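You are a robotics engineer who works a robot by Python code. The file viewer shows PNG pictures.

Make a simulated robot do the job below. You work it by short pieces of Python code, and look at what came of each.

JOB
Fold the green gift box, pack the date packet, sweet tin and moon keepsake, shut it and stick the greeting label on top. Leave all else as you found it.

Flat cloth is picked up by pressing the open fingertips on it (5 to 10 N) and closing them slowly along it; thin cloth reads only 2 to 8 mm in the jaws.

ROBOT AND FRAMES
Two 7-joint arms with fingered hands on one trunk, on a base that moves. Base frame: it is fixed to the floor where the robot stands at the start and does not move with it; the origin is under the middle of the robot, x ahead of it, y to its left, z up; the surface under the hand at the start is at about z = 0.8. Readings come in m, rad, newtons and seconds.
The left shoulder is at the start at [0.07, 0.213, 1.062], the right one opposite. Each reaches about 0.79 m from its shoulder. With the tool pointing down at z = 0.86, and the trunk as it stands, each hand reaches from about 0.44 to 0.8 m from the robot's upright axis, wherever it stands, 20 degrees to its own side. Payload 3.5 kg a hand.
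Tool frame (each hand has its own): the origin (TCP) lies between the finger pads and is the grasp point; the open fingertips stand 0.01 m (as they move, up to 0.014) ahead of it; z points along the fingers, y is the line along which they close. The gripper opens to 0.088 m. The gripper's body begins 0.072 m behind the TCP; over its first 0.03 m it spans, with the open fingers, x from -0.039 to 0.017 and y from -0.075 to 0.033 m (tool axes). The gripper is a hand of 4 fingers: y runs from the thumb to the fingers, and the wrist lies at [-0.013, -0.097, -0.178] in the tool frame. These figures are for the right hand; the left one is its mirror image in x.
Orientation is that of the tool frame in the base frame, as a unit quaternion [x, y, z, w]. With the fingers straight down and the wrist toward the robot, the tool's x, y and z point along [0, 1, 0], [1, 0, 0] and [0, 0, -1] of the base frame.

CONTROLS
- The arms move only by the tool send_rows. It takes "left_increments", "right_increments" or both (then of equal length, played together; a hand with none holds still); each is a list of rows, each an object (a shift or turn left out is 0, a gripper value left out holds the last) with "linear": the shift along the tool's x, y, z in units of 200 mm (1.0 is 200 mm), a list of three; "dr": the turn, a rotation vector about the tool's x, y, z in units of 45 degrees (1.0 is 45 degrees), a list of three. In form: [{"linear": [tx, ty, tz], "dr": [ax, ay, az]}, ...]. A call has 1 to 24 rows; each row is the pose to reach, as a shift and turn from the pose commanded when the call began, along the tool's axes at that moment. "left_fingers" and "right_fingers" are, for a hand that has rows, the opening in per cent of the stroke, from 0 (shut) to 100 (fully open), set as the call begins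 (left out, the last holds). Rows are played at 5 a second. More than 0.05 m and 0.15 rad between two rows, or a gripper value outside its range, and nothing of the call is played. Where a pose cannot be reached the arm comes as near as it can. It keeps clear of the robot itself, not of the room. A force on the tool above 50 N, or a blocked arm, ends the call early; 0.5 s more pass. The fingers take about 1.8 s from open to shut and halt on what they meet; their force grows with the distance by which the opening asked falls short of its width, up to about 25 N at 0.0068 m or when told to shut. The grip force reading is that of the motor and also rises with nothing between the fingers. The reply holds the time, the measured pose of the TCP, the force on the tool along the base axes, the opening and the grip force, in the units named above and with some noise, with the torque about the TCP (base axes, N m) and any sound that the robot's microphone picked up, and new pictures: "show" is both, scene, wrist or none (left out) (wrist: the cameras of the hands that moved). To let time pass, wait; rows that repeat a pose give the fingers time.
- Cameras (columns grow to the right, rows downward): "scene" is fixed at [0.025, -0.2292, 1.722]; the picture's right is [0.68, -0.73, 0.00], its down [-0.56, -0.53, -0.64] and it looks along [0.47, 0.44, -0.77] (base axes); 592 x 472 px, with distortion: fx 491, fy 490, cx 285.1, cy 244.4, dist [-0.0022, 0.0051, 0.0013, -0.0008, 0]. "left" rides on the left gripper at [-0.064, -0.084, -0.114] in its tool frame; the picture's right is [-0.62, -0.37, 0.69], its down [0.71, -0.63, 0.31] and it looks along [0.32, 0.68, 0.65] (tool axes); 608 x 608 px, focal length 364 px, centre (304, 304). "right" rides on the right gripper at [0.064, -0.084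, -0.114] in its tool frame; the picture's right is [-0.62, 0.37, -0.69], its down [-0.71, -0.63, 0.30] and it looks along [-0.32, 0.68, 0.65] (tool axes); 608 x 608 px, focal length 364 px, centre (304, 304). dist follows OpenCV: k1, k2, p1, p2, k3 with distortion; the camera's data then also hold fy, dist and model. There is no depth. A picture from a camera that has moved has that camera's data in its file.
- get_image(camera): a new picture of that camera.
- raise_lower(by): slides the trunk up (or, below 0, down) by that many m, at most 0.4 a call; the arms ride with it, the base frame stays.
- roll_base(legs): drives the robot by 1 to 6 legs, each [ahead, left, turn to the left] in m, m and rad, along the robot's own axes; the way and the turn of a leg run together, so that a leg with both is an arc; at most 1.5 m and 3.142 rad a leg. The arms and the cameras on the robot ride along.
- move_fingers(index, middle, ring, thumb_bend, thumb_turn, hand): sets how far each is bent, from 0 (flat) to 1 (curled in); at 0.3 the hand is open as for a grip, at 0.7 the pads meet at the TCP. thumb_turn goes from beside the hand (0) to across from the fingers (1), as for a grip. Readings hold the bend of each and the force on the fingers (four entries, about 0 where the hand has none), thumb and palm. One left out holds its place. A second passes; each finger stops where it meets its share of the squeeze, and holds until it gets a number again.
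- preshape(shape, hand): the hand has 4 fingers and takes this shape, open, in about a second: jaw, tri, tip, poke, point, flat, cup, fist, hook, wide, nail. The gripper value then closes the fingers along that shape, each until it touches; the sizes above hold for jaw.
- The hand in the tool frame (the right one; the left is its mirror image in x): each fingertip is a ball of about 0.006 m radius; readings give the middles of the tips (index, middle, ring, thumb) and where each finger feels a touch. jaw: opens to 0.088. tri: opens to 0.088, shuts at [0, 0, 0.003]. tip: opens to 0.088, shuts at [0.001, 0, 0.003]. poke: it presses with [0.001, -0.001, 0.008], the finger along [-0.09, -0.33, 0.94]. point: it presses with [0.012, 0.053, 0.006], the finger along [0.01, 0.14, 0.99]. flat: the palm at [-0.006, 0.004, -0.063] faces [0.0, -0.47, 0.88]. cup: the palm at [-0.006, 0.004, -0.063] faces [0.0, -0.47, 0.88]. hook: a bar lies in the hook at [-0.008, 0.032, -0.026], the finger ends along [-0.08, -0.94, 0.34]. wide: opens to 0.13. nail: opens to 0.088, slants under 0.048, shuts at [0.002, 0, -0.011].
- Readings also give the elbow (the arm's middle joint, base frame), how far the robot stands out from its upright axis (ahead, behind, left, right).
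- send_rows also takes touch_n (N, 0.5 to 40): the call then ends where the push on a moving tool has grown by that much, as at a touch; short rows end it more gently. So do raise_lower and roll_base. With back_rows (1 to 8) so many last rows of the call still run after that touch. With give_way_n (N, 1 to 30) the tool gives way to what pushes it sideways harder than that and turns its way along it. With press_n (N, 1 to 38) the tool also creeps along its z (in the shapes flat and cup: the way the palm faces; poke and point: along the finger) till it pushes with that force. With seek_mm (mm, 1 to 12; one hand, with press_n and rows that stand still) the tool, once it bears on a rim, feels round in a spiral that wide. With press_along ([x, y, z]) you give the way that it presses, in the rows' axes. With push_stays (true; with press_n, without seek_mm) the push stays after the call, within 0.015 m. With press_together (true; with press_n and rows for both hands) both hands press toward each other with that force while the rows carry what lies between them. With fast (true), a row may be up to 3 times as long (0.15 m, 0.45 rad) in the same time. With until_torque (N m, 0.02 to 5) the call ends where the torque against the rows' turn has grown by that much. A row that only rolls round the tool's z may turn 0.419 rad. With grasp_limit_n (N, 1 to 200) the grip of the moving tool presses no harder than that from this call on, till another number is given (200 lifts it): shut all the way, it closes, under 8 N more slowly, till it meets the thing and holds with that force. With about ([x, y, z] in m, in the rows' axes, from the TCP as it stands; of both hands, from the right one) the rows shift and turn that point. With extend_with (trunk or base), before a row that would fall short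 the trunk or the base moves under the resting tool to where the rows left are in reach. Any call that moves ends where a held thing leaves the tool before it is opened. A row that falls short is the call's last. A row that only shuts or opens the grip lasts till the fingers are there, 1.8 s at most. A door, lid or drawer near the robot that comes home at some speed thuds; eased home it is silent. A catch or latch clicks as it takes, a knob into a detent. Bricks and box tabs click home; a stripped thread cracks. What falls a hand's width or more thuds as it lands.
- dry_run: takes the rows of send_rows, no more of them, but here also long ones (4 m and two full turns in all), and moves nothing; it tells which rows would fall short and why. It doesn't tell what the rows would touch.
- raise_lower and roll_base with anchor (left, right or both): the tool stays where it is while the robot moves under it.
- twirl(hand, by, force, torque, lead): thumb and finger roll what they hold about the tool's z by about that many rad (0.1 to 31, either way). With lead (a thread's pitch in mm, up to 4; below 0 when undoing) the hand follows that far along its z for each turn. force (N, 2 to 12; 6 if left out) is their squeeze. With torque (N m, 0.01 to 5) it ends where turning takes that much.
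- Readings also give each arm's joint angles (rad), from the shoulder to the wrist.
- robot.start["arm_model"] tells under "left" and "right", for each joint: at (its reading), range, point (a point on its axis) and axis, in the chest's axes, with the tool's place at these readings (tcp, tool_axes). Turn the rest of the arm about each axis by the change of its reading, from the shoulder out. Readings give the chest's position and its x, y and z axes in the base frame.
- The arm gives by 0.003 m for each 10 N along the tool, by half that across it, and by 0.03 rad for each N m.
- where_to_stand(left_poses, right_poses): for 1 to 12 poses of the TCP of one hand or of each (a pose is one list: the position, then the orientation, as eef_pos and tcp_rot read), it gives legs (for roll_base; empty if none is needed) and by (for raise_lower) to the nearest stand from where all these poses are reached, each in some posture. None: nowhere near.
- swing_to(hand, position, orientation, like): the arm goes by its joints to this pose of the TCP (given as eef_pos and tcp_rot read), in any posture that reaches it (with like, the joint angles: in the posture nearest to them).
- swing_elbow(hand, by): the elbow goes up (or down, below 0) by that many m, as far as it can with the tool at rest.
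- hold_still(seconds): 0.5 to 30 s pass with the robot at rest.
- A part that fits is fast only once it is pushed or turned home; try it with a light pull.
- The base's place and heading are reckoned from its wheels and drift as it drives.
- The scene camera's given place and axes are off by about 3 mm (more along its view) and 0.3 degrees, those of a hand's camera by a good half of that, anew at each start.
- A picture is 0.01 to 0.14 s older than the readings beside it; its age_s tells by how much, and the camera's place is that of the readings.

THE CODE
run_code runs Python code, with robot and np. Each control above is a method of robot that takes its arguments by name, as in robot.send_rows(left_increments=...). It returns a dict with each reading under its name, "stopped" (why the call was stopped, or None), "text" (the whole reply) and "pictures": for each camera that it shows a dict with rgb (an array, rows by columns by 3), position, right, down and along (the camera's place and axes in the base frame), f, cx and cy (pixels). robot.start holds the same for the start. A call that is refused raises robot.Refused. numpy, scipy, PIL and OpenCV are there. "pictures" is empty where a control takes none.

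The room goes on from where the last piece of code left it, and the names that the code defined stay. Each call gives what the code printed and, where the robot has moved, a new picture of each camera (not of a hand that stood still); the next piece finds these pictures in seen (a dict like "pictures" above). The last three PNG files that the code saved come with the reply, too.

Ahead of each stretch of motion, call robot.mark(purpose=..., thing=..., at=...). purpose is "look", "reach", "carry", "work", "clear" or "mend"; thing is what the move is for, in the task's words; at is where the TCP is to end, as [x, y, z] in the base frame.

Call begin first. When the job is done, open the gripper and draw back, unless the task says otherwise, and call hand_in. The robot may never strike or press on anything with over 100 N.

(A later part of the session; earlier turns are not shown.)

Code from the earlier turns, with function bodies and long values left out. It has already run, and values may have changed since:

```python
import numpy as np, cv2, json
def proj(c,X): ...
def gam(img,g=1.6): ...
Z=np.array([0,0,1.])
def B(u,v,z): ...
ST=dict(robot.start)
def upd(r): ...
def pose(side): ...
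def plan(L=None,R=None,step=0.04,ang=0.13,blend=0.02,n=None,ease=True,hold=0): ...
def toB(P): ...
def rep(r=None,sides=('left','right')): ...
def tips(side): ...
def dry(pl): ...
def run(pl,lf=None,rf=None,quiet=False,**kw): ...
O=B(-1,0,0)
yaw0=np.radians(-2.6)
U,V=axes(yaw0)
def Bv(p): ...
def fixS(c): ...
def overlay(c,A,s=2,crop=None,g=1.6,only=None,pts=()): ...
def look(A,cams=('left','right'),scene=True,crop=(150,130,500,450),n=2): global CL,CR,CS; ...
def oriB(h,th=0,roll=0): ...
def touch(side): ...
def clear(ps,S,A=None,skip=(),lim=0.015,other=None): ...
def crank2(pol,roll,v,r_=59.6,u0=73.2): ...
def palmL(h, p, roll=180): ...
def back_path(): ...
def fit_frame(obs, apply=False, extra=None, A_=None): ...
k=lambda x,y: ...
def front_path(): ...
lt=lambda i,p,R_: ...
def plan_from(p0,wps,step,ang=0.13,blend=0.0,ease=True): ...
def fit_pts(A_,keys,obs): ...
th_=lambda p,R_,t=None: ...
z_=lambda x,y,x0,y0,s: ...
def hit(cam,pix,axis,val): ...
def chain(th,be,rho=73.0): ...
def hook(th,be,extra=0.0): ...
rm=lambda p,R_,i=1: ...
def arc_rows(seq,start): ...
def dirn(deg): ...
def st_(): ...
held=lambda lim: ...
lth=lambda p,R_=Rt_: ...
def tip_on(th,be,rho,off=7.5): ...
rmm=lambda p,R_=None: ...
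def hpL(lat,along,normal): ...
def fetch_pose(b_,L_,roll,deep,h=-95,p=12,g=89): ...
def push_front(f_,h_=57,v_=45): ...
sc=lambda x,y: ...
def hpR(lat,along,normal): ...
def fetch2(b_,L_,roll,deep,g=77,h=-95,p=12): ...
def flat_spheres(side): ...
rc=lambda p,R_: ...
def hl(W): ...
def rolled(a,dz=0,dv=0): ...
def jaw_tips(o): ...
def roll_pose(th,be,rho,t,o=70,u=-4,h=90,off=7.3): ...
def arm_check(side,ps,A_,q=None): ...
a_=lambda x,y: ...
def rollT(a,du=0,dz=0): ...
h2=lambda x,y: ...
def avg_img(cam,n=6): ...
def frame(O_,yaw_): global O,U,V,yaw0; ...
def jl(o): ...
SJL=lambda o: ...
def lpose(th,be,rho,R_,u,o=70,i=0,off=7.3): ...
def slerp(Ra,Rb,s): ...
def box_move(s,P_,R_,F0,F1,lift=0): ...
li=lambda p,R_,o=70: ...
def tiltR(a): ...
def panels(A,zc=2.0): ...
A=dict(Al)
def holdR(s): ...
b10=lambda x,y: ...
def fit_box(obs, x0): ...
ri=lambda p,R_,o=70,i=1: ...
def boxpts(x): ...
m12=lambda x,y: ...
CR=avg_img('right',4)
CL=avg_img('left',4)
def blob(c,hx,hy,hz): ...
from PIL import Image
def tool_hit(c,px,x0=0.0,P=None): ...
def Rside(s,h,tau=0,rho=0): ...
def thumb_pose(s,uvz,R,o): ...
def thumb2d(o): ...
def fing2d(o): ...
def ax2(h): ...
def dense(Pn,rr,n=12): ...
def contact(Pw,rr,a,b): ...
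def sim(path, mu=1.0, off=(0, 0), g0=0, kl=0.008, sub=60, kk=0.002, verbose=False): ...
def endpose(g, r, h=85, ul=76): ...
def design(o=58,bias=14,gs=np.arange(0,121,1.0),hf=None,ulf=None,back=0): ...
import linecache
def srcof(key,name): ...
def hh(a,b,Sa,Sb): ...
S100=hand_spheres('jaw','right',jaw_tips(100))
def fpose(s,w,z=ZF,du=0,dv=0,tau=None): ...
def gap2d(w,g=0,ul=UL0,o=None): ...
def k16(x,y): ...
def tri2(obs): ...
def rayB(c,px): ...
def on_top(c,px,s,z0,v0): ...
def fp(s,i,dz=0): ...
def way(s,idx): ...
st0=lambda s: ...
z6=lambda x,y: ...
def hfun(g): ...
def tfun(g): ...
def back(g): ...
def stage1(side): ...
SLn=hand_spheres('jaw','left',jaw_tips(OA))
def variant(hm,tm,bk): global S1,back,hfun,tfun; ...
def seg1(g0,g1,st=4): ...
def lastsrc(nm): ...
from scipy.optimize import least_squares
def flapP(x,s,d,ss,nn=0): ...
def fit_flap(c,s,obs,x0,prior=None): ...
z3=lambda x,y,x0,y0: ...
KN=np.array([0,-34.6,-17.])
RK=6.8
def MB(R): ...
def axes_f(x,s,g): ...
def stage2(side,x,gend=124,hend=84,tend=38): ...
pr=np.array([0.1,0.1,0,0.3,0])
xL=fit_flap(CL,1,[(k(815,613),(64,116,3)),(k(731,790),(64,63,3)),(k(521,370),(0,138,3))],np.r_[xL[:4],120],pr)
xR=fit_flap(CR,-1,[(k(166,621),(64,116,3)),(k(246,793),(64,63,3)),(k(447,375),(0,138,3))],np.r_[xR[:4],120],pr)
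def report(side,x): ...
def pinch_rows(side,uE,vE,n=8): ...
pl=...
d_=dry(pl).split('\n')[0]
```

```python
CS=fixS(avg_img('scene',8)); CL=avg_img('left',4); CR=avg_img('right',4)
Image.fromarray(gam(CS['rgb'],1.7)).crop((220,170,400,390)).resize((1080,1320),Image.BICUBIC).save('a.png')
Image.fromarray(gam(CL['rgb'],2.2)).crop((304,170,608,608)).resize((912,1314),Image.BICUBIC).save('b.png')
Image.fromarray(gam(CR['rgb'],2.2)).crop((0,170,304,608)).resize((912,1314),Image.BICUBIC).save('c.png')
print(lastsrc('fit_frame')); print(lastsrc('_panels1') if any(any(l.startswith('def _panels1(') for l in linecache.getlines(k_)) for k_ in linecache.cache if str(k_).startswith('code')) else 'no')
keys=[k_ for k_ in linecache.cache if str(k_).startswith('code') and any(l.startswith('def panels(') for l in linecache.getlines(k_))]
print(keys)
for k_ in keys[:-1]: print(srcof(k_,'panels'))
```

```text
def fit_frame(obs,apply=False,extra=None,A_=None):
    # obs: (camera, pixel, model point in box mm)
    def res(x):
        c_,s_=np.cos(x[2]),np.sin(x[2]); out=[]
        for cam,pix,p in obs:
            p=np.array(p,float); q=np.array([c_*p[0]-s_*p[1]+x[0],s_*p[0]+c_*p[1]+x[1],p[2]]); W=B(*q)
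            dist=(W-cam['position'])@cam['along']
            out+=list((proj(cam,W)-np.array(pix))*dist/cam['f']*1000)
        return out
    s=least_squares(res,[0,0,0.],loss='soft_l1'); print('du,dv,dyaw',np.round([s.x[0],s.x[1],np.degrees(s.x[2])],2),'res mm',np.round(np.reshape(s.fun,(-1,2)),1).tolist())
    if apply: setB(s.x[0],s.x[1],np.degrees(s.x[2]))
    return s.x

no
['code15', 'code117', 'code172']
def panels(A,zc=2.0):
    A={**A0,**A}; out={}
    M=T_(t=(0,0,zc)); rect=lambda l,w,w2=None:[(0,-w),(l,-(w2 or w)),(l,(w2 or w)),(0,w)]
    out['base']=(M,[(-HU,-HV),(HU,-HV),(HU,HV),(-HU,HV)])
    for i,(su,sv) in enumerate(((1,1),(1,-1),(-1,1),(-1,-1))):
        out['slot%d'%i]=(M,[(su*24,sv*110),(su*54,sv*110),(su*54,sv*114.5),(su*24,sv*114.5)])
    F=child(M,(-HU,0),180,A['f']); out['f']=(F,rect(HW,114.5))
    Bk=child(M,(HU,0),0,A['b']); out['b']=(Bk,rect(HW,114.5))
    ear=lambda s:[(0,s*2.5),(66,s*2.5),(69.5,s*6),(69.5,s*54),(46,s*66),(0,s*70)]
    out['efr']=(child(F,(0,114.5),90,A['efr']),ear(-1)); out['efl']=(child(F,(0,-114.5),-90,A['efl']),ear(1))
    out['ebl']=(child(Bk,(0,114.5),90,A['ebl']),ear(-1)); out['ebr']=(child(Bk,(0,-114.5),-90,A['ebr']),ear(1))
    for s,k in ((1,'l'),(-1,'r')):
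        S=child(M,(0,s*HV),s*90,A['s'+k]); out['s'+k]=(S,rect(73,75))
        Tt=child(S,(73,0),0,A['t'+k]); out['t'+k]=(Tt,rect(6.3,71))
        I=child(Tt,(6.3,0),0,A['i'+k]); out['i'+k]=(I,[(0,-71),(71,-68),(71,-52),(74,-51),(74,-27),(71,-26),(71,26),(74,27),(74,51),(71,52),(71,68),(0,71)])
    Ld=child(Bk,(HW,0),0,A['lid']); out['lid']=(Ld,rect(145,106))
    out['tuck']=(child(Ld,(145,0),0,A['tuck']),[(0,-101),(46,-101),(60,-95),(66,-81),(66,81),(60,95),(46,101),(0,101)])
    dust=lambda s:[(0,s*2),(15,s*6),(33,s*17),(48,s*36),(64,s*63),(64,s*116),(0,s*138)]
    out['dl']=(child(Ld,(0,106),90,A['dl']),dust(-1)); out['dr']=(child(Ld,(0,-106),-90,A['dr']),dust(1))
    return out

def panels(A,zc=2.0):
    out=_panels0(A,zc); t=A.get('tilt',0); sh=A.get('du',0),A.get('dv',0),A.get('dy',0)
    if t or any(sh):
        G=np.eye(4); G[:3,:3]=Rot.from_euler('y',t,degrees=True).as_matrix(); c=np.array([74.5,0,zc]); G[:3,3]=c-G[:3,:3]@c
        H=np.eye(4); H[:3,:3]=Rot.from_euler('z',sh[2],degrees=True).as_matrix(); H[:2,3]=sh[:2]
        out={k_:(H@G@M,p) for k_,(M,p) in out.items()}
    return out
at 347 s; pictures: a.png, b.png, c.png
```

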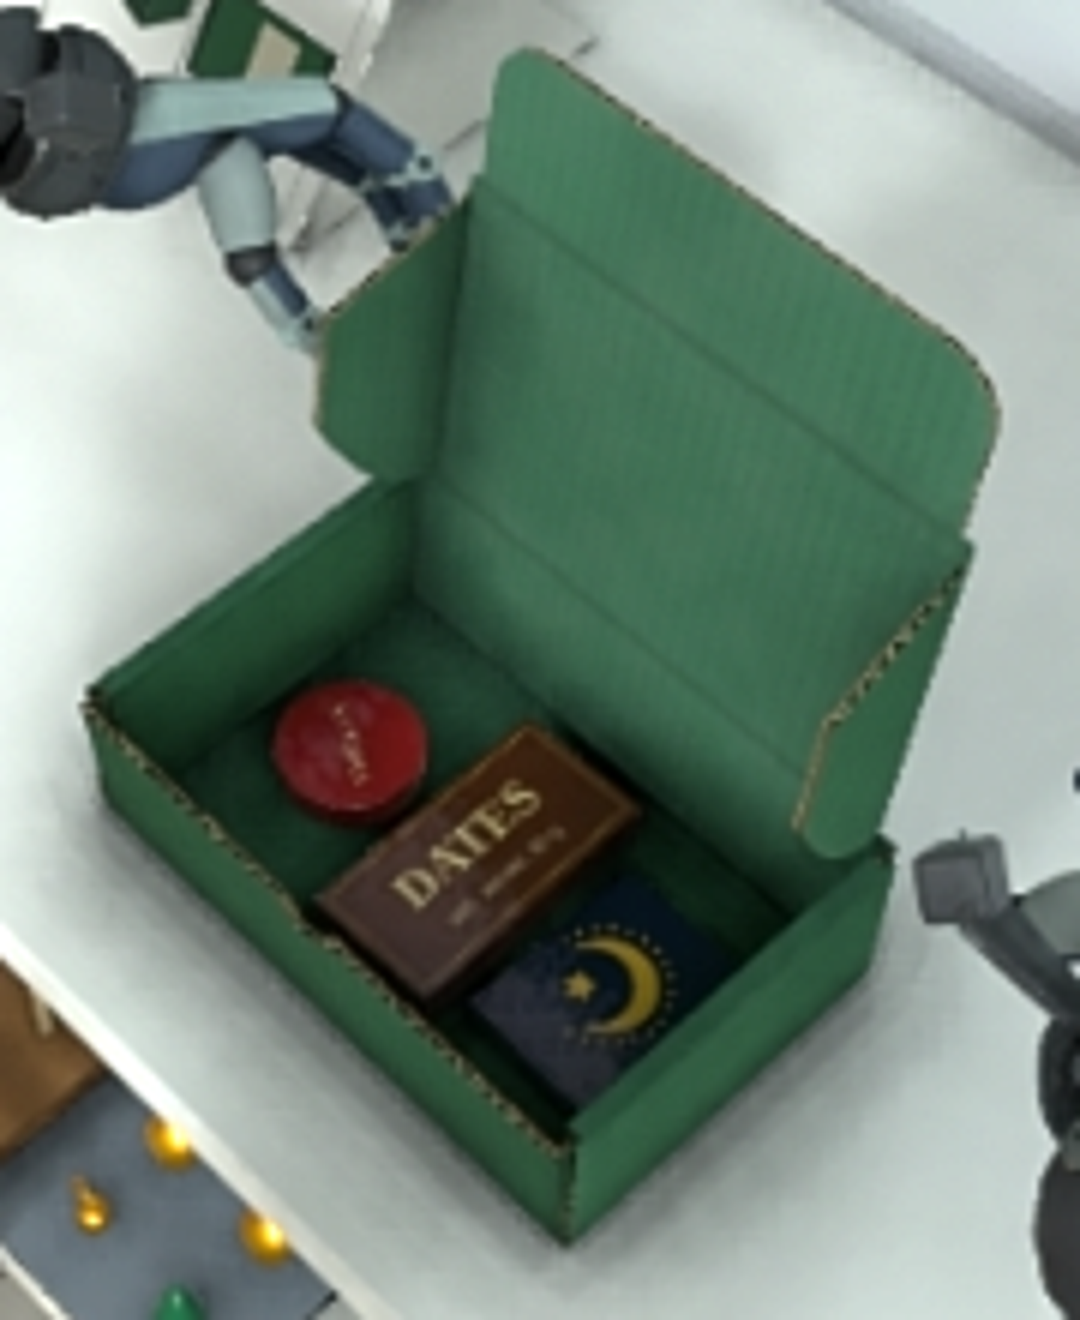

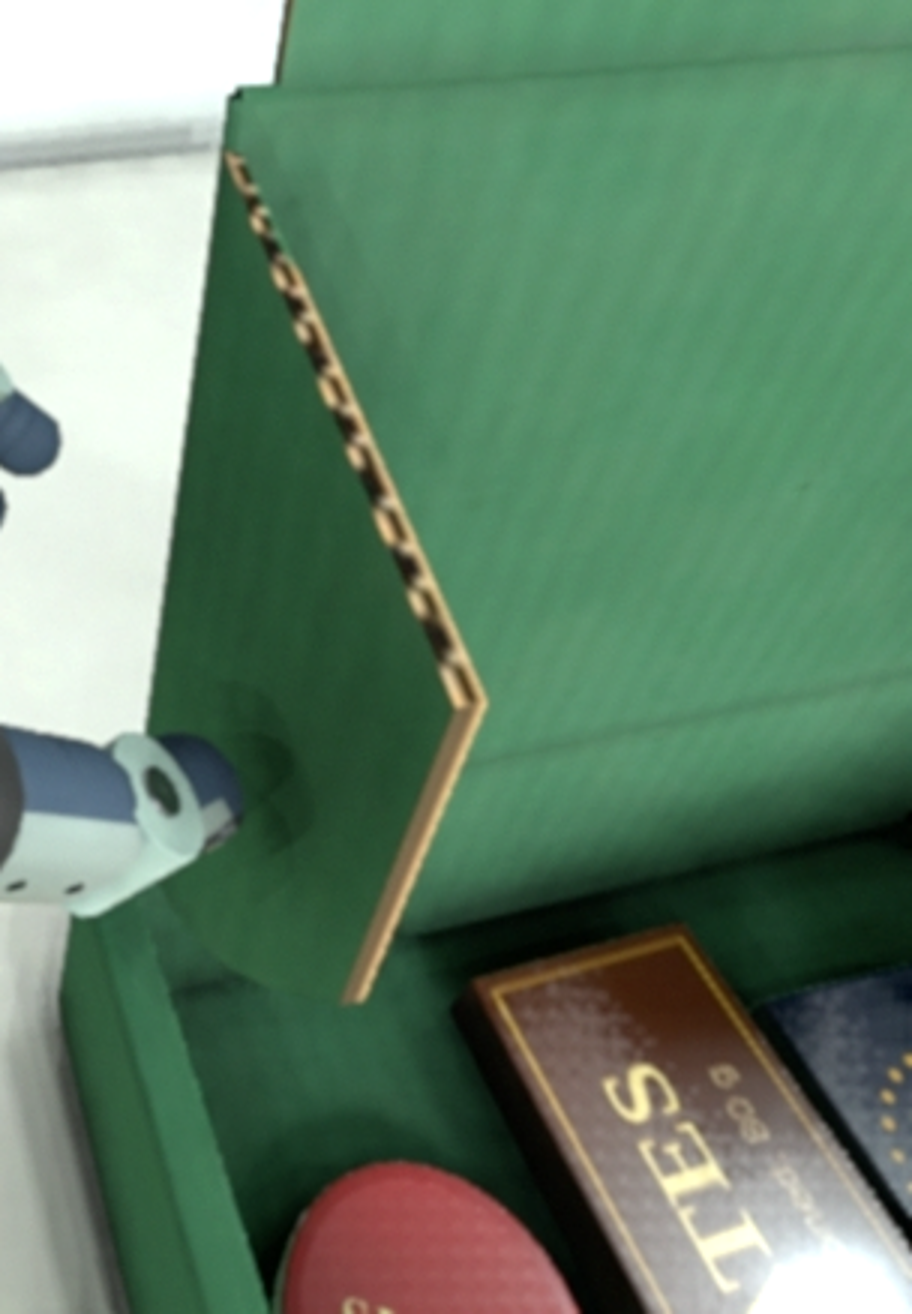

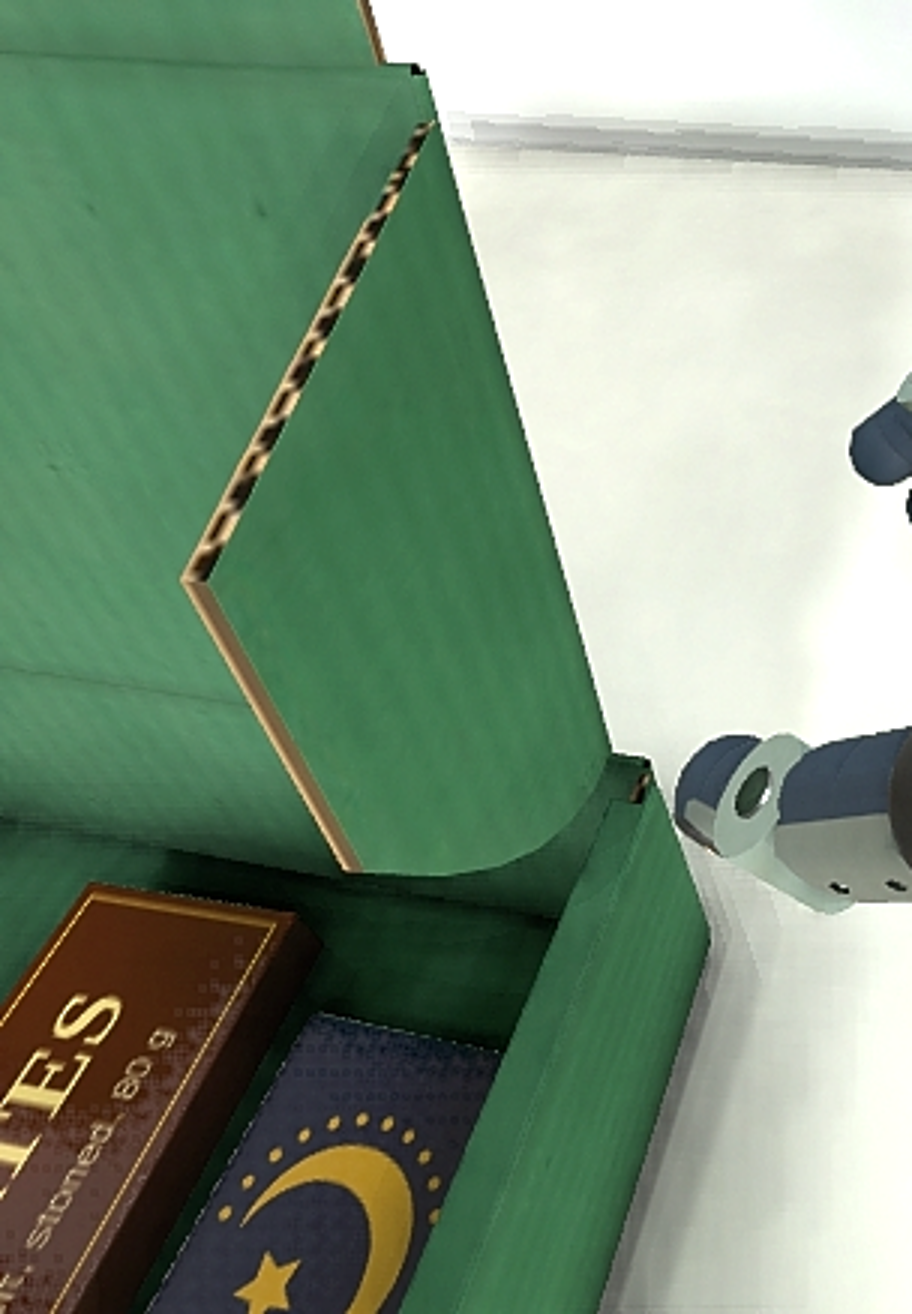

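```python
def fit_all(A_,keys,obs,apply=False,prior=None):
    def res(x):
        A2={**A_,**dict(zip(keys,x[3:]))}; PN=panels(A2); out=[]
        c_,s_=np.cos(np.radians(x[2])),np.sin(np.radians(x[2]))
        for cam,pix,name,p in obs:
            q=np.array(p,float) if name is None else (PN[name][0]@np.r_[p,[0]*(3-len(p)),1])[:3]
            W=B(c_*q[0]-s_*q[1]+x[0],s_*q[0]+c_*q[1]+x[1],q[2]); dist=(W-cam['position'])@cam['along']
            out+=list((proj(cam,W)-np.array(pix))*dist/cam['f']*1000*(0.5 if dist>0.6 else 1))
        for k_,w_ in (prior or {}).items(): out+=[(A2[k_]-A_[k_])*w_,0]
        return out
    s=least_squares(res,[0,0,0]+[A_.get(k_,0) for k_ in keys],loss='soft_l1',f_scale=2)
    print('du,dv,dyaw',np.round(s.x[:3],2),{k_:round(float(v_),1) for k_,v_ in zip(keys,s.x[3:])}); print(np.round(np.reshape(s.fun,(-1,2)),1).tolist())
    if apply:
        frame(B(s.x[0],s.x[1],0),np.degrees(yaw0)+s.x[2]); A_.update({k_:float(v_) for k_,v_ in zip(keys,s.x[3:])})
    return s.x
zs=lambda x,y:(220+(x+0.5)/6-0.5,170+(y+0.5)/6-0.5)
zl=lambda x,y:z3(x,y,304,170); zr=lambda x,y:z3(x,y,0,170)
obS=[(CS,zs(568,1246),None,(-76,-120,0)),(CS,zs(107,803),None,(-76,120,0)),(CS,zs(868,968),None,(76,-120,0)),(CS,zs(84,705),'f',(72.5,-115)),(CS,zs(566,1155),'f',(72.5,115)),(CS,zs(893,848),None,(76,-120,74)),
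 (CS,zs(970,542),'lid',(145,-106)),(CS,zs(478,177),'lid',(145,106)),(CS,zs(830,720),'dr',(64,116)),(CS,zs(795,822),'dr',(64,63)),(CS,zs(322,328),'dl',(64,-116)),(CS,zs(316,418),'dl',(64,-63))]
obL=[(CL,zl(236,95),'lid',(145,106)),(CL,zl(232,155),'dl',(0,-138)),(CL,zl(472,702),'dl',(64,-116)),(CL,zl(353,1001),'dl',(64,-63)),(CL,zl(62,990),None,(76,120,0))]
obR=[(CR,zr(418,68),'lid',(145,-106)),(CR,zr(425,125),'dr',(0,138)),(CR,zr(197,580),'dr',(64,116)),(CR,zr(350,871),'dr',(64,63)),(CR,zr(653,780),None,(76,-120,74)),(CR,zr(710,935),None,(76,-120,0))]
fit_all(A,['b','lid','dl','dr','f'],obS)
fit_all(A,['b','lid','dl','dr'],obL+obR)
fit_all(A,['b','lid','dl','dr','f'],obS+obL+obR,apply=True)
print(O,np.degrees(yaw0))
Image.fromarray(overlay(CS,A,4,(200,150,440,400),1.5)).save('a.png')
Image.fromarray(overlay(CL,A,1.6)).save('b.png'); Image.fromarray(overlay(CR,A,1.6)).save('c.png')
```

```text
du,dv,dyaw [22.06 20.16  1.7 ] {'b': 80.4, 'lid': 6.1, 'dl': 84.7, 'dr': 85.7, 'f': 84.1}
[[0.5, 0.1], [-0.3, 0.1], [0.4, 0.1], [0.3, 0.3], [-1.4, -1.3], [0.8, 1.6], [-0.6, -0.5], [-0.5, 0.3], [-0.5, -0.2], [0.9, -0.2], [-0.1, -1.6], [0.3, 1.3]]
du,dv,dyaw [23.67 21.82  1.13] {'b': 86.6, 'lid': -2.7, 'dl': 88.7, 'dr': 84.7}
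[[0.3, -0.8], [-0.2, -1.1], [0.3, -0.5], [-0.3, 0.0], [-3.8, 2.0], [-1.2, 0.4], [-0.2, -0.4], [-0.7, -0.2], [0.7, 0.6], [2.3, 0.4], [2.1, -0.2]]
du,dv,dyaw [23.14 21.22  1.35] {'b': 86.3, 'lid': -2.3, 'dl': 88.0, 'dr': 85.0, 'f': 83.1}
[[0.1, -0.5], [-0.0, -0.9], [0.3, -0.2], [0.0, -0.3], [-2.2, -1.5], [0.7, 1.4], [-0.8, -0.7], [-0.3, -0.2], [-0.8, -0.8], [-0.2, -0.1], [0.8, -1.9], [0.2, 1.6], [0.7, -0.6], [0.2, -0.8], [0.2, -0.0], [-0.4, 0.6], [-3.2, 3.0], [-0.8, 0.3], [0.2, -0.5], [-0.3, -0.4], [1.1, 0.4], [2.5, 0.5], [2.3, -0.1]]
[0.4503 0.1221 0.8   ] -3.79914050334665
at 347 s; pictures: a.png, b.png, c.png
```

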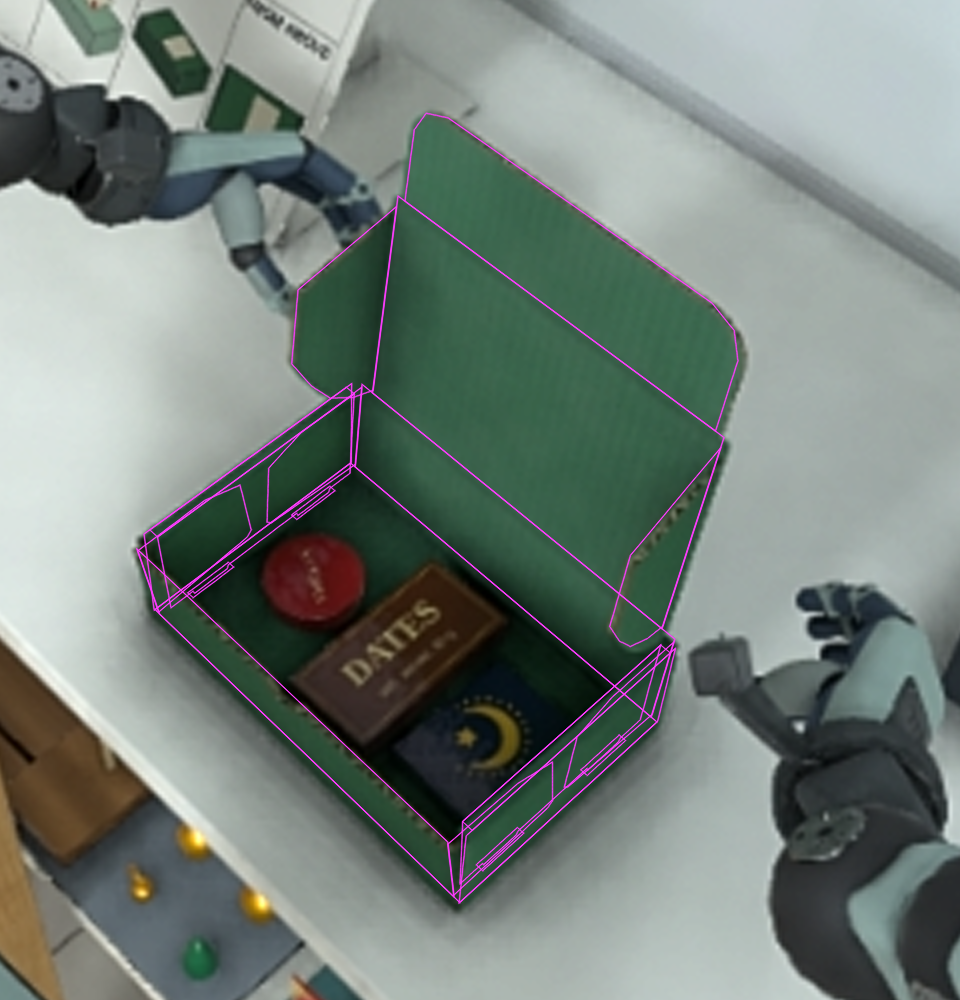

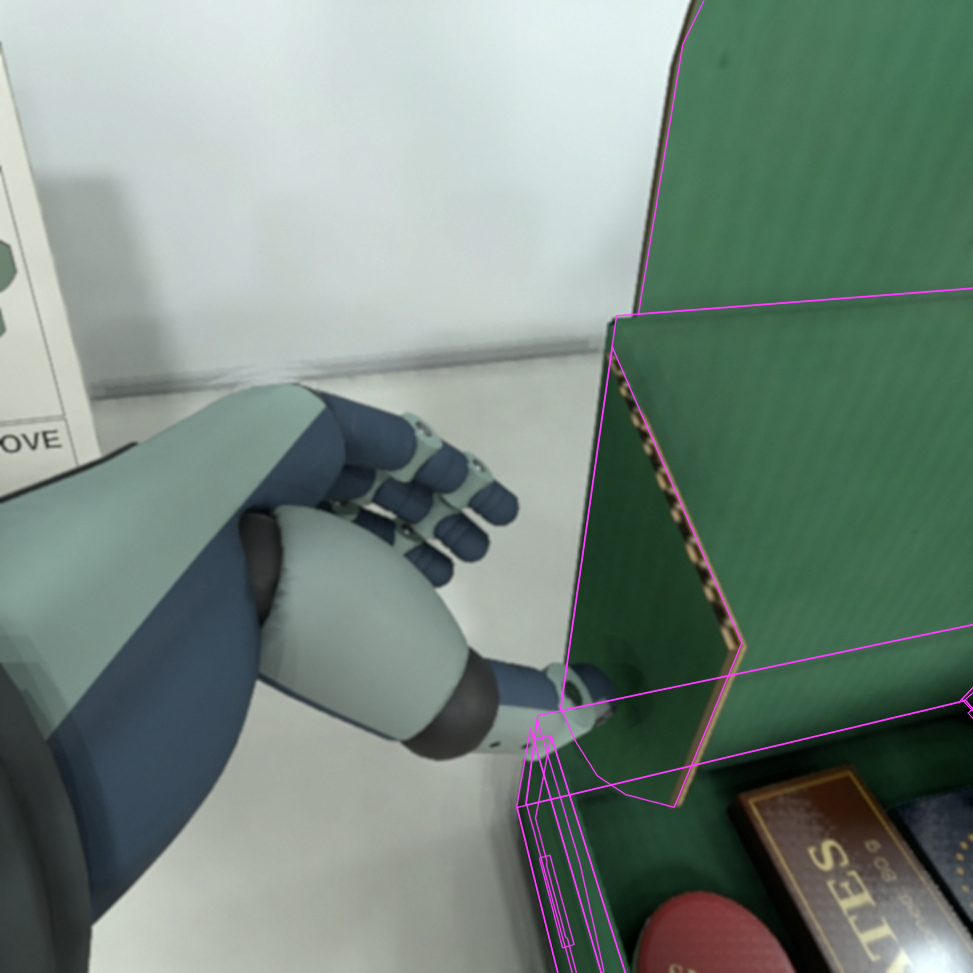

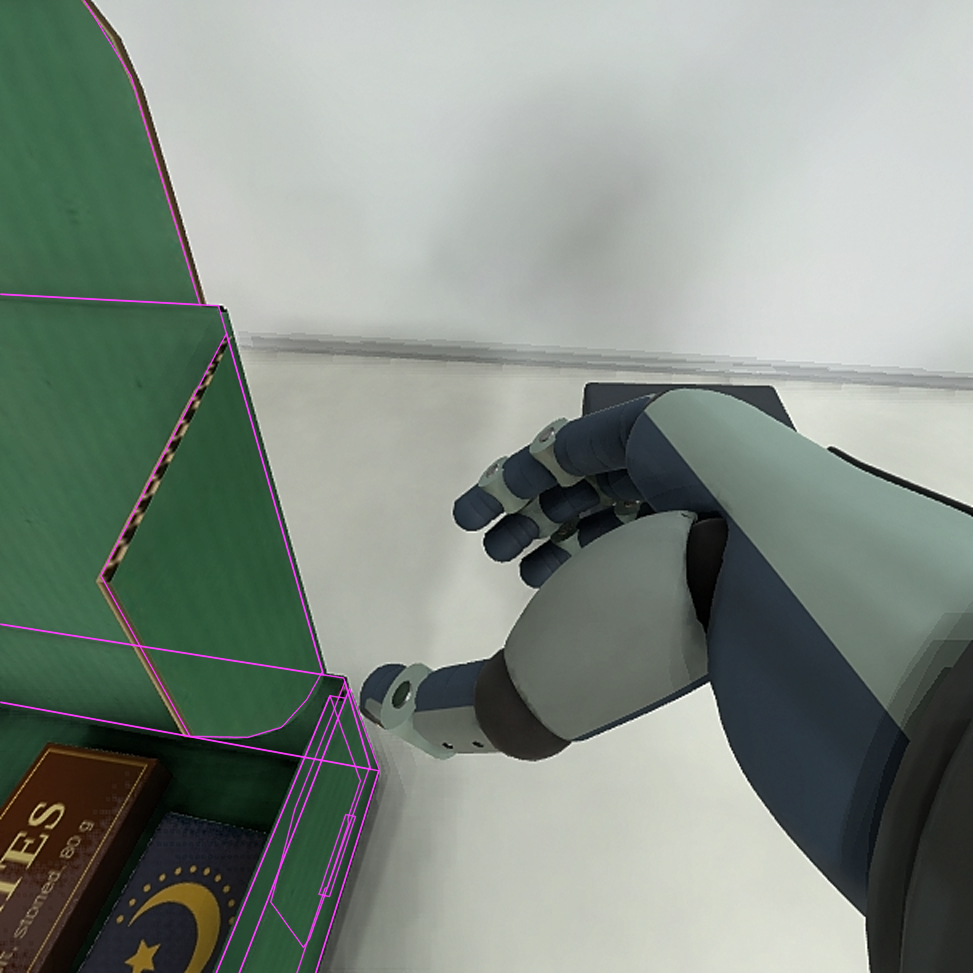

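```python
from scipy.spatial.transform import Rotation as Ro
NOTCH=np.array([-0.6,-42.6,-37.2])
def Rtuck(h,tau):
    h,tau=np.radians(h),np.radians(tau)
    z=np.cos(tau)*(np.cos(h)*U-np.sin(h)*Z)-np.sin(tau)*V; y=np.sin(h)*U+np.cos(h)*Z
    return np.c_[np.cross(y,z),y,z]
def tuck_axes(lid,t,A_=None):
    M=panels(dict(A if A_ is None else A_,lid=lid,tuck=t))['tuck'][0]
    return M[:3,3],M[:3,0],np.array([0,1.,0]),-M[:3,2]     # crease, along tuck, v, outer normal
print(tuck_axes(A['lid'],0),tuck_axes(A['lid'],90))
Rend=oriB(-18,18)
print(np.round(MB(Rend),2),np.round(MB(Rtuck(35,48)),2))
def tuck_path(v0=0,h0_=35,tau=48,Rend=Rend,lid0=None,tmax=97,phi=24,TIPs=None):
    TIPs=np.array(ST['left_fingertips'][3])*1000 if TIPs is None else TIPs
    lid0=A['lid']+2 if lid0 is None else lid0; R0_=Rtuck(h0_,tau)
    seq=[(lid0,t,0) for t in np.arange(0,60,2.)]
    for f in np.linspace(0,1,61):
        seq.append((lid0+(180-A['b']-phi-lid0)*np.interp(f,[0,0.2,1],[0,0.0,1]),np.interp(f,[0,0.3],[60,tmax]),np.interp(f,[0.05,0.8],[0,1])))
    out=[]; loc=np.array([66,v0,0.]); c_t=NOTCH.copy(); face=False
    for lid,t,f in seq:
        R=slerp(R0_,Rend,f); M=MB(R); o,ed,ev,en=tuck_axes(lid,t)
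        T=o+loc[0]*ed+loc[1]*ev+loc[2]*en-M@c_t
        gp,c,rr=min([((T+M@c-o)@en-rr-1.5,c,rr) for c,rr in ((KN,RK),(TIPs,6.3))],key=lambda q:q[0])
        if gp<0 or face:
            face=True; T=T-gp*en; cw=T+M@c-rr*en; c_t=M.T@(cw-T); loc=np.array([(cw-o)@ed,cw[1],1.5])
        out.append(dict(lid=lid,t=t,pose=(Bv(T),R),r=loc[0],v=loc[1],gap=gp))
    return out
TP=tuck_path()
for e in TP[::6]: print(round(e['lid'],1),round(e['t']),np.round(toB(e['pose'][0])),round(e['r'],1),round(e['v'],1),round(e['gap'],1))
# backstop
def back_pose(h=122,tau=40,tip=(86.5,-85,50)):
    R=Rside(-1,h,tau); return (B(*tip)-R@jaw_tips(100)[0]/1000,R)
PB=back_pose()
print('backstop',np.round(toB(PB[0])),clear([PB],S100,A,lim=0.02))
print(clear([PB]*5,S100,[dict(A,lid=l_,tuck=97) for l_ in (10,30,50,70,93)],lim=0.02))
p0=TP[0]['pose']; pre=(p0[0]+np.array([0,0,0.02]),p0[1])
pl={'left':[(B(70,160,200),pose('left')[1]),(B(110,110,320),slerp(pose('left')[1],p0[1],0.7)),pre]+[e['pose'] for e in TP[::6]],}
pl['right']=[(B(60,-165,80),slerp(pose('right')[1],PB[1],0.7))]+[PB]*(len(pl['left'])-1)
print(dry(pl).split('\n')[0])
print(clear([e['pose'] for e in TP[::3]],SLn,[dict(A,lid=e['lid'],tuck=e['t']) for e in TP[::3]],lim=0.02,other=(S100,PB)))
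```

```text
(array([ 94.5891,   0.    , 218.5295]), array([0.106 , 0.    , 0.9944]), array([0., 1., 0.]), array([ 0.9944, -0.    , -0.106 ])) (array([ 94.5891,   0.    , 218.5295]), array([-0.9944,  0.    ,  0.106 ]), array([0., 1., 0.]), array([ 0.106 , -0.    ,  0.9944]))
[[ 0.31  0.9   0.29]
 [ 0.95 -0.29 -0.1 ]
 [ 0.    0.31 -0.95]] [[ 0.61  0.57  0.55]
 [ 0.67  0.   -0.74]
 [-0.43  0.82 -0.38]]
-0.3 0 [139. -27. 305.] 66.0 0.0 7.8
-0.3 12 [126. -27. 305.] 66.0 0.0 7.4
-0.3 24 [112. -27. 301.] 66.0 0.0 6.3
-0.3 36 [100. -27. 295.] 66.0 0.0 4.5
-0.3 48 [ 89. -27. 287.] 66.0 0.0 2.2
-0.3 60 [ 80. -27. 277.] 52.0 -14.6 -0.0
-0.3 72 [ 76. -28. 266.] 50.3 -14.9 -0.0
-0.3 85 [ 76. -31. 257.] 34.4 -29.0 -0.0
8.4 97 [ 55. -33. 243.] 31.7 -29.6 -0.0
17.2 97 [ 36. -35. 233.] 30.3 -30.3 -0.0
25.9 97 [ 19. -37. 220.] 29.0 -30.9 -0.0
34.7 97 [  3. -39. 205.] 27.6 -31.6 -0.0
43.5 97 [-11. -41. 186.] 26.2 -32.2 -0.0
52.2 97 [-23. -42. 166.] 24.8 -32.7 -0.0
61.0 97 [-33. -42. 146.] 23.9 -32.7 -0.0
69.7 97 [-40. -42. 125.] 22.9 -32.7 -0.0
backstop [  48. -116.   48.] {'fingers/b': (1, 0), 'fingers/ebr': (13, 0), 'fingers/sr': (16, 0), 'fingers/tr': (20, 0), 'fingers/ir': (20, 0), 'fingers/lid': (10, 0), 'fingers/dr': (11, 0), 'thumb/ebr': (20, 0), 'thumb/sr': (15, 0)}
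{'fingers/b': (1, 0), 'fingers/ebr': (13, 0), 'fingers/sr': (16, 0), 'fingers/tr': (20, 0), 'fingers/ir': (20, 0), 'fingers/lid': (10, 3), 'fingers/dr': (11, 0), 'thumb/ebr': (20, 0), 'thumb/sr': (15, 0)}
left hand would fall short: row 18, 19 (row 18: joint 4 at its end (1 is at the shoulder); short by 0.023 m and 0.0 rad; the last pose is in reach with the trunk moved by 0.05 m; with extend_with the robot looks for a place from which the rows are in reach)
{'body/tuck': (13, 2), 'wrist/tuck': (19, 0), 'thumb/tuck': (0, 30), 'thumb/lid': (11, 30), 'fingers/lid': (7, 30)}
at 347 s; pictures: scene
```

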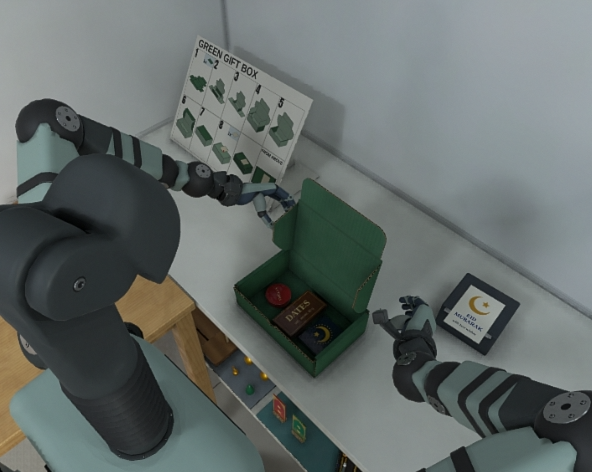

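```python
def shift(pl,dz): return {s:[(p-np.array([0,0,dz]),R) for p,R in ps] for s,ps in pl.items()}
for Re_,nm in ((oriB(-18,18),'-18,18'),(oriB(-28,20),'-28,20')):
    TP=tuck_path(v0=8,Rend=Re_,phi=14)
    p0=TP[0]['pose']; pre=(p0[0]+np.array([0,0,0.02]),p0[1])
    endp=(B(-58,-30,80),oriB(-25,0))
    pl={'left':[(B(110,110,320),slerp(pose('left')[1],p0[1],0.7)),pre]+[e['pose'] for e in TP[::6]]+[endp]}
    pl['right']=[(B(60,-165,80),slerp(pose('right')[1],PB[1],0.7))]+[PB]*(len(pl['left'])-1)
    for dz in (0.06,0.09,0.12):
        print(nm,dz,dry(shift(pl,dz)).split('\n')[0][:230])
    print(clear([e['pose'] for e in TP[::3]],SLn,[dict(A,lid=e['lid'],tuck=e['t']) for e in TP[::3]],lim=0.02,other=(S100,PB)))
    print([(round(180-A['b']-e['lid']),clear([e['pose']],{'fingers':SLn['fingers']},dict(A,lid=e['lid'],tuck=e['t']),lim=0.03).get('fingers/lid')) for e in TP[-13::3]],TP[-1]['r'],TP[-1]['v'])
```

```text
-18,18 0.06 every row is in reach
-18,18 0.09 every row is in reach
-18,18 0.12 every row is in reach
{'body/tuck': (13, 2), 'wrist/tuck': (19, 0), 'thumb/tuck': (-1, 30), 'thumb/lid': (8, 30), 'fingers/lid': (1, 30), 'thumb/f': (13, 30)}
[(34, (13, 0)), (29, (10, 0)), (24, (7, 0)), (19, (4, 0)), (14, (1, 0))] 21.8179230857019 -24.631265249498814
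-28,20 0.06 every row is in reach
-28,20 0.09 every row is in reach
-28,20 0.12 every row is in reach
{'body/tuck': (13, 2), 'wrist/tuck': (19, 0), 'thumb/tuck': (0, 30), 'fingers/lid': (1, 30), 'fingers/tuck': (18, 23), 'thumb/lid': (9, 30), 'thumb/f': (13, 30)}
[(34, (10, 0)), (29, (8, 0)), (24, (6, 0)), (19, (3, 0)), (14, (1, 0))] 22.60810283097785 -24.601132509256647
at 347 s; pictures: scene
```

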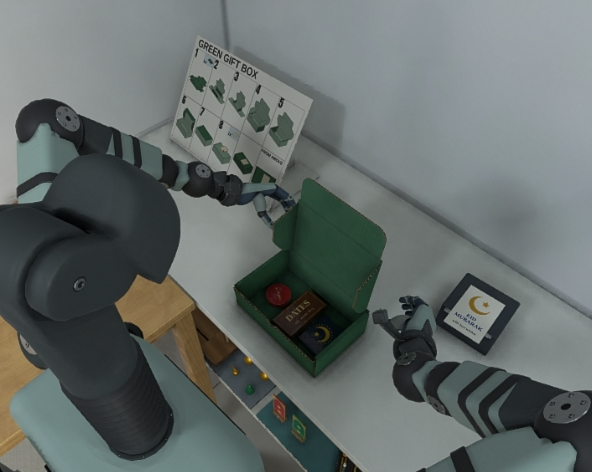

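```python
TP=tuck_path(v0=8,tau=50,Rend=oriB(-22,19),phi=14)
p0=TP[0]['pose']
robot.mark(purpose="reach", thing="green gift box (tuck flap)", at=[float(x) for x in p0[0]])
r=upd(robot.raise_lower(by=0.08,anchor='right')); rep(r)
pre=(p0[0]+np.array([0,0,0.016])+0.003*U,p0[1])
pL0=pose('left'); pR0=pose('right')
wL=[(B(95,150,285),slerp(pL0[1],pre[1],0.3)),(B(128,90,332),slerp(pL0[1],pre[1],0.75)),(pre[0]+np.array([0,0,0.014]),pre[1]),pre]
wR=[(B(62,-172,95),slerp(pR0[1],PB[1],0.55)),(PB[0]+0.012*U-0.018*V+np.array([0,0,0.004]),PB[1]),PB]
pl=plan(L=wL,R=wR,step=0.03,ang=0.12,blend=0.015)
print(len(pl['left']),clear(pl['left'],SLn,A,lim=0.016),clear(pl['right'],S100,A,lim=0.016))
print(dry(pl).split('\n')[0])
```

```text
t=348.6 stopped: None
  left B [ 77.4 127.3 232.6] ang [  5.   -0.1 -50.2] F [-0.2, 1.5, 0.4] open 0.0459 ff [0.0, 0.0, 0.1, 0.0, 0.1, 0.1] q [ 2.4   0.86 -0.    1.85 -0.43 -0.14 -0.22]
  right B [  65.4 -167.6  155.1] ang [-14.8   0.2  50.3] F [-0.4, -0.3, -0.1] open 0.0461 ff [0.0, 0.0, 0.1, 0.1, 0.0, 0.0] q [ 1.98  0.43  0.37  2.1  -0.4   0.76 -0.04]
11 {'thumb/tuck': (15, 10)} {'fingers/b': (1, 10), 'fingers/ebr': (13, 10), 'fingers/lid': (10, 10), 'fingers/dr': (11, 10), 'fingers/sr': (16, 10), 'thumb/sr': (15, 10)}
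every row is in reach
at 349 s; pictures: scene, left
```

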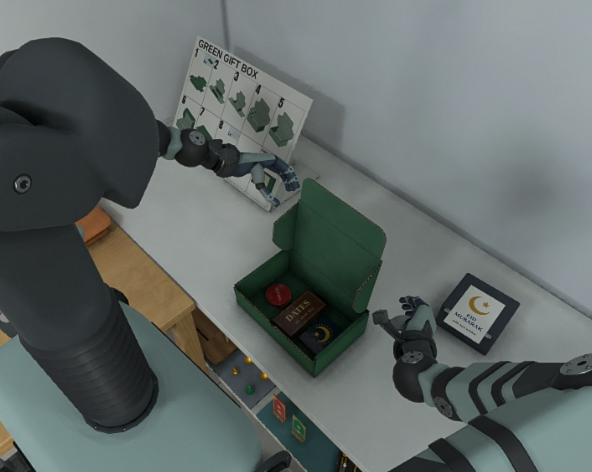

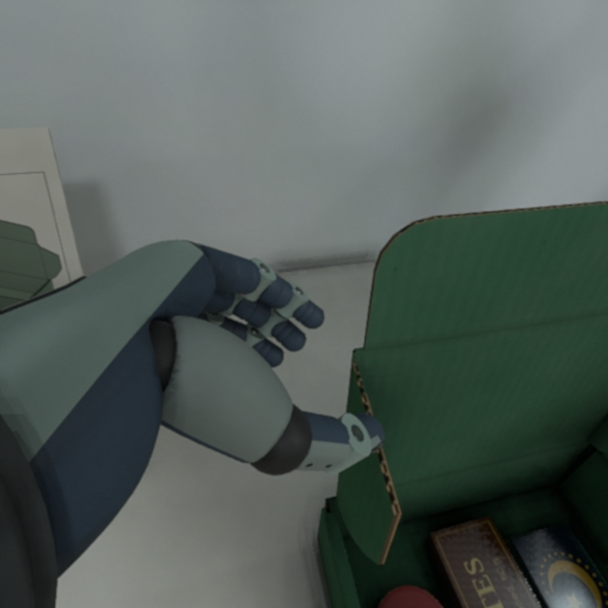

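```python
CLa=avg_img('left',3)
PB1=(PB[0]+0.006*U,PB[1])
wR=[(B(64,-172,95),slerp(pR0[1],PB[1],0.55)),(PB1[0]+0.010*U-0.018*V+np.array([0,0,0.004]),PB[1]),PB1]
pl=plan(L=wL,R=wR,step=0.03,ang=0.12,blend=0.015)
robot.mark(purpose="reach", thing="green gift box (tuck flap)", at=[float(x) for x in pre[0]])
r=run(pl,rf=100)
look(A)
```

```text
t=351.2 stopped: None
   | left joints allow a turn about the tool's z of: [3.142, -4.887]
   | right joints allow a turn about the tool's z of: [2.443, -0.698]
  left B [141.  -19.3 323.6] ang [-47.9  55.3 -25.7] F [-0.4, 0.2, 0.1] open 0.0459 ff [0.1, 0.0, 0.1, 0.0, 0.0, 0.0] q [ 1.89  0.67  0.44  1.76 -1.13  0.26 -1.06]
  right B [  53.  -116.8   48.9] ang [27.8 -0.1 50.1] F [-0.7, -0.4, 0.8] open 0.0823 ff [0.0, 0.0, 0.0, 0.0, 0.1, 0.0] q [ 1.58  0.24  0.32  1.36 -0.72 -0.11 -0.3 ]
at 351 s; pictures: scene, right, left, a.png, b.png, c.png
```

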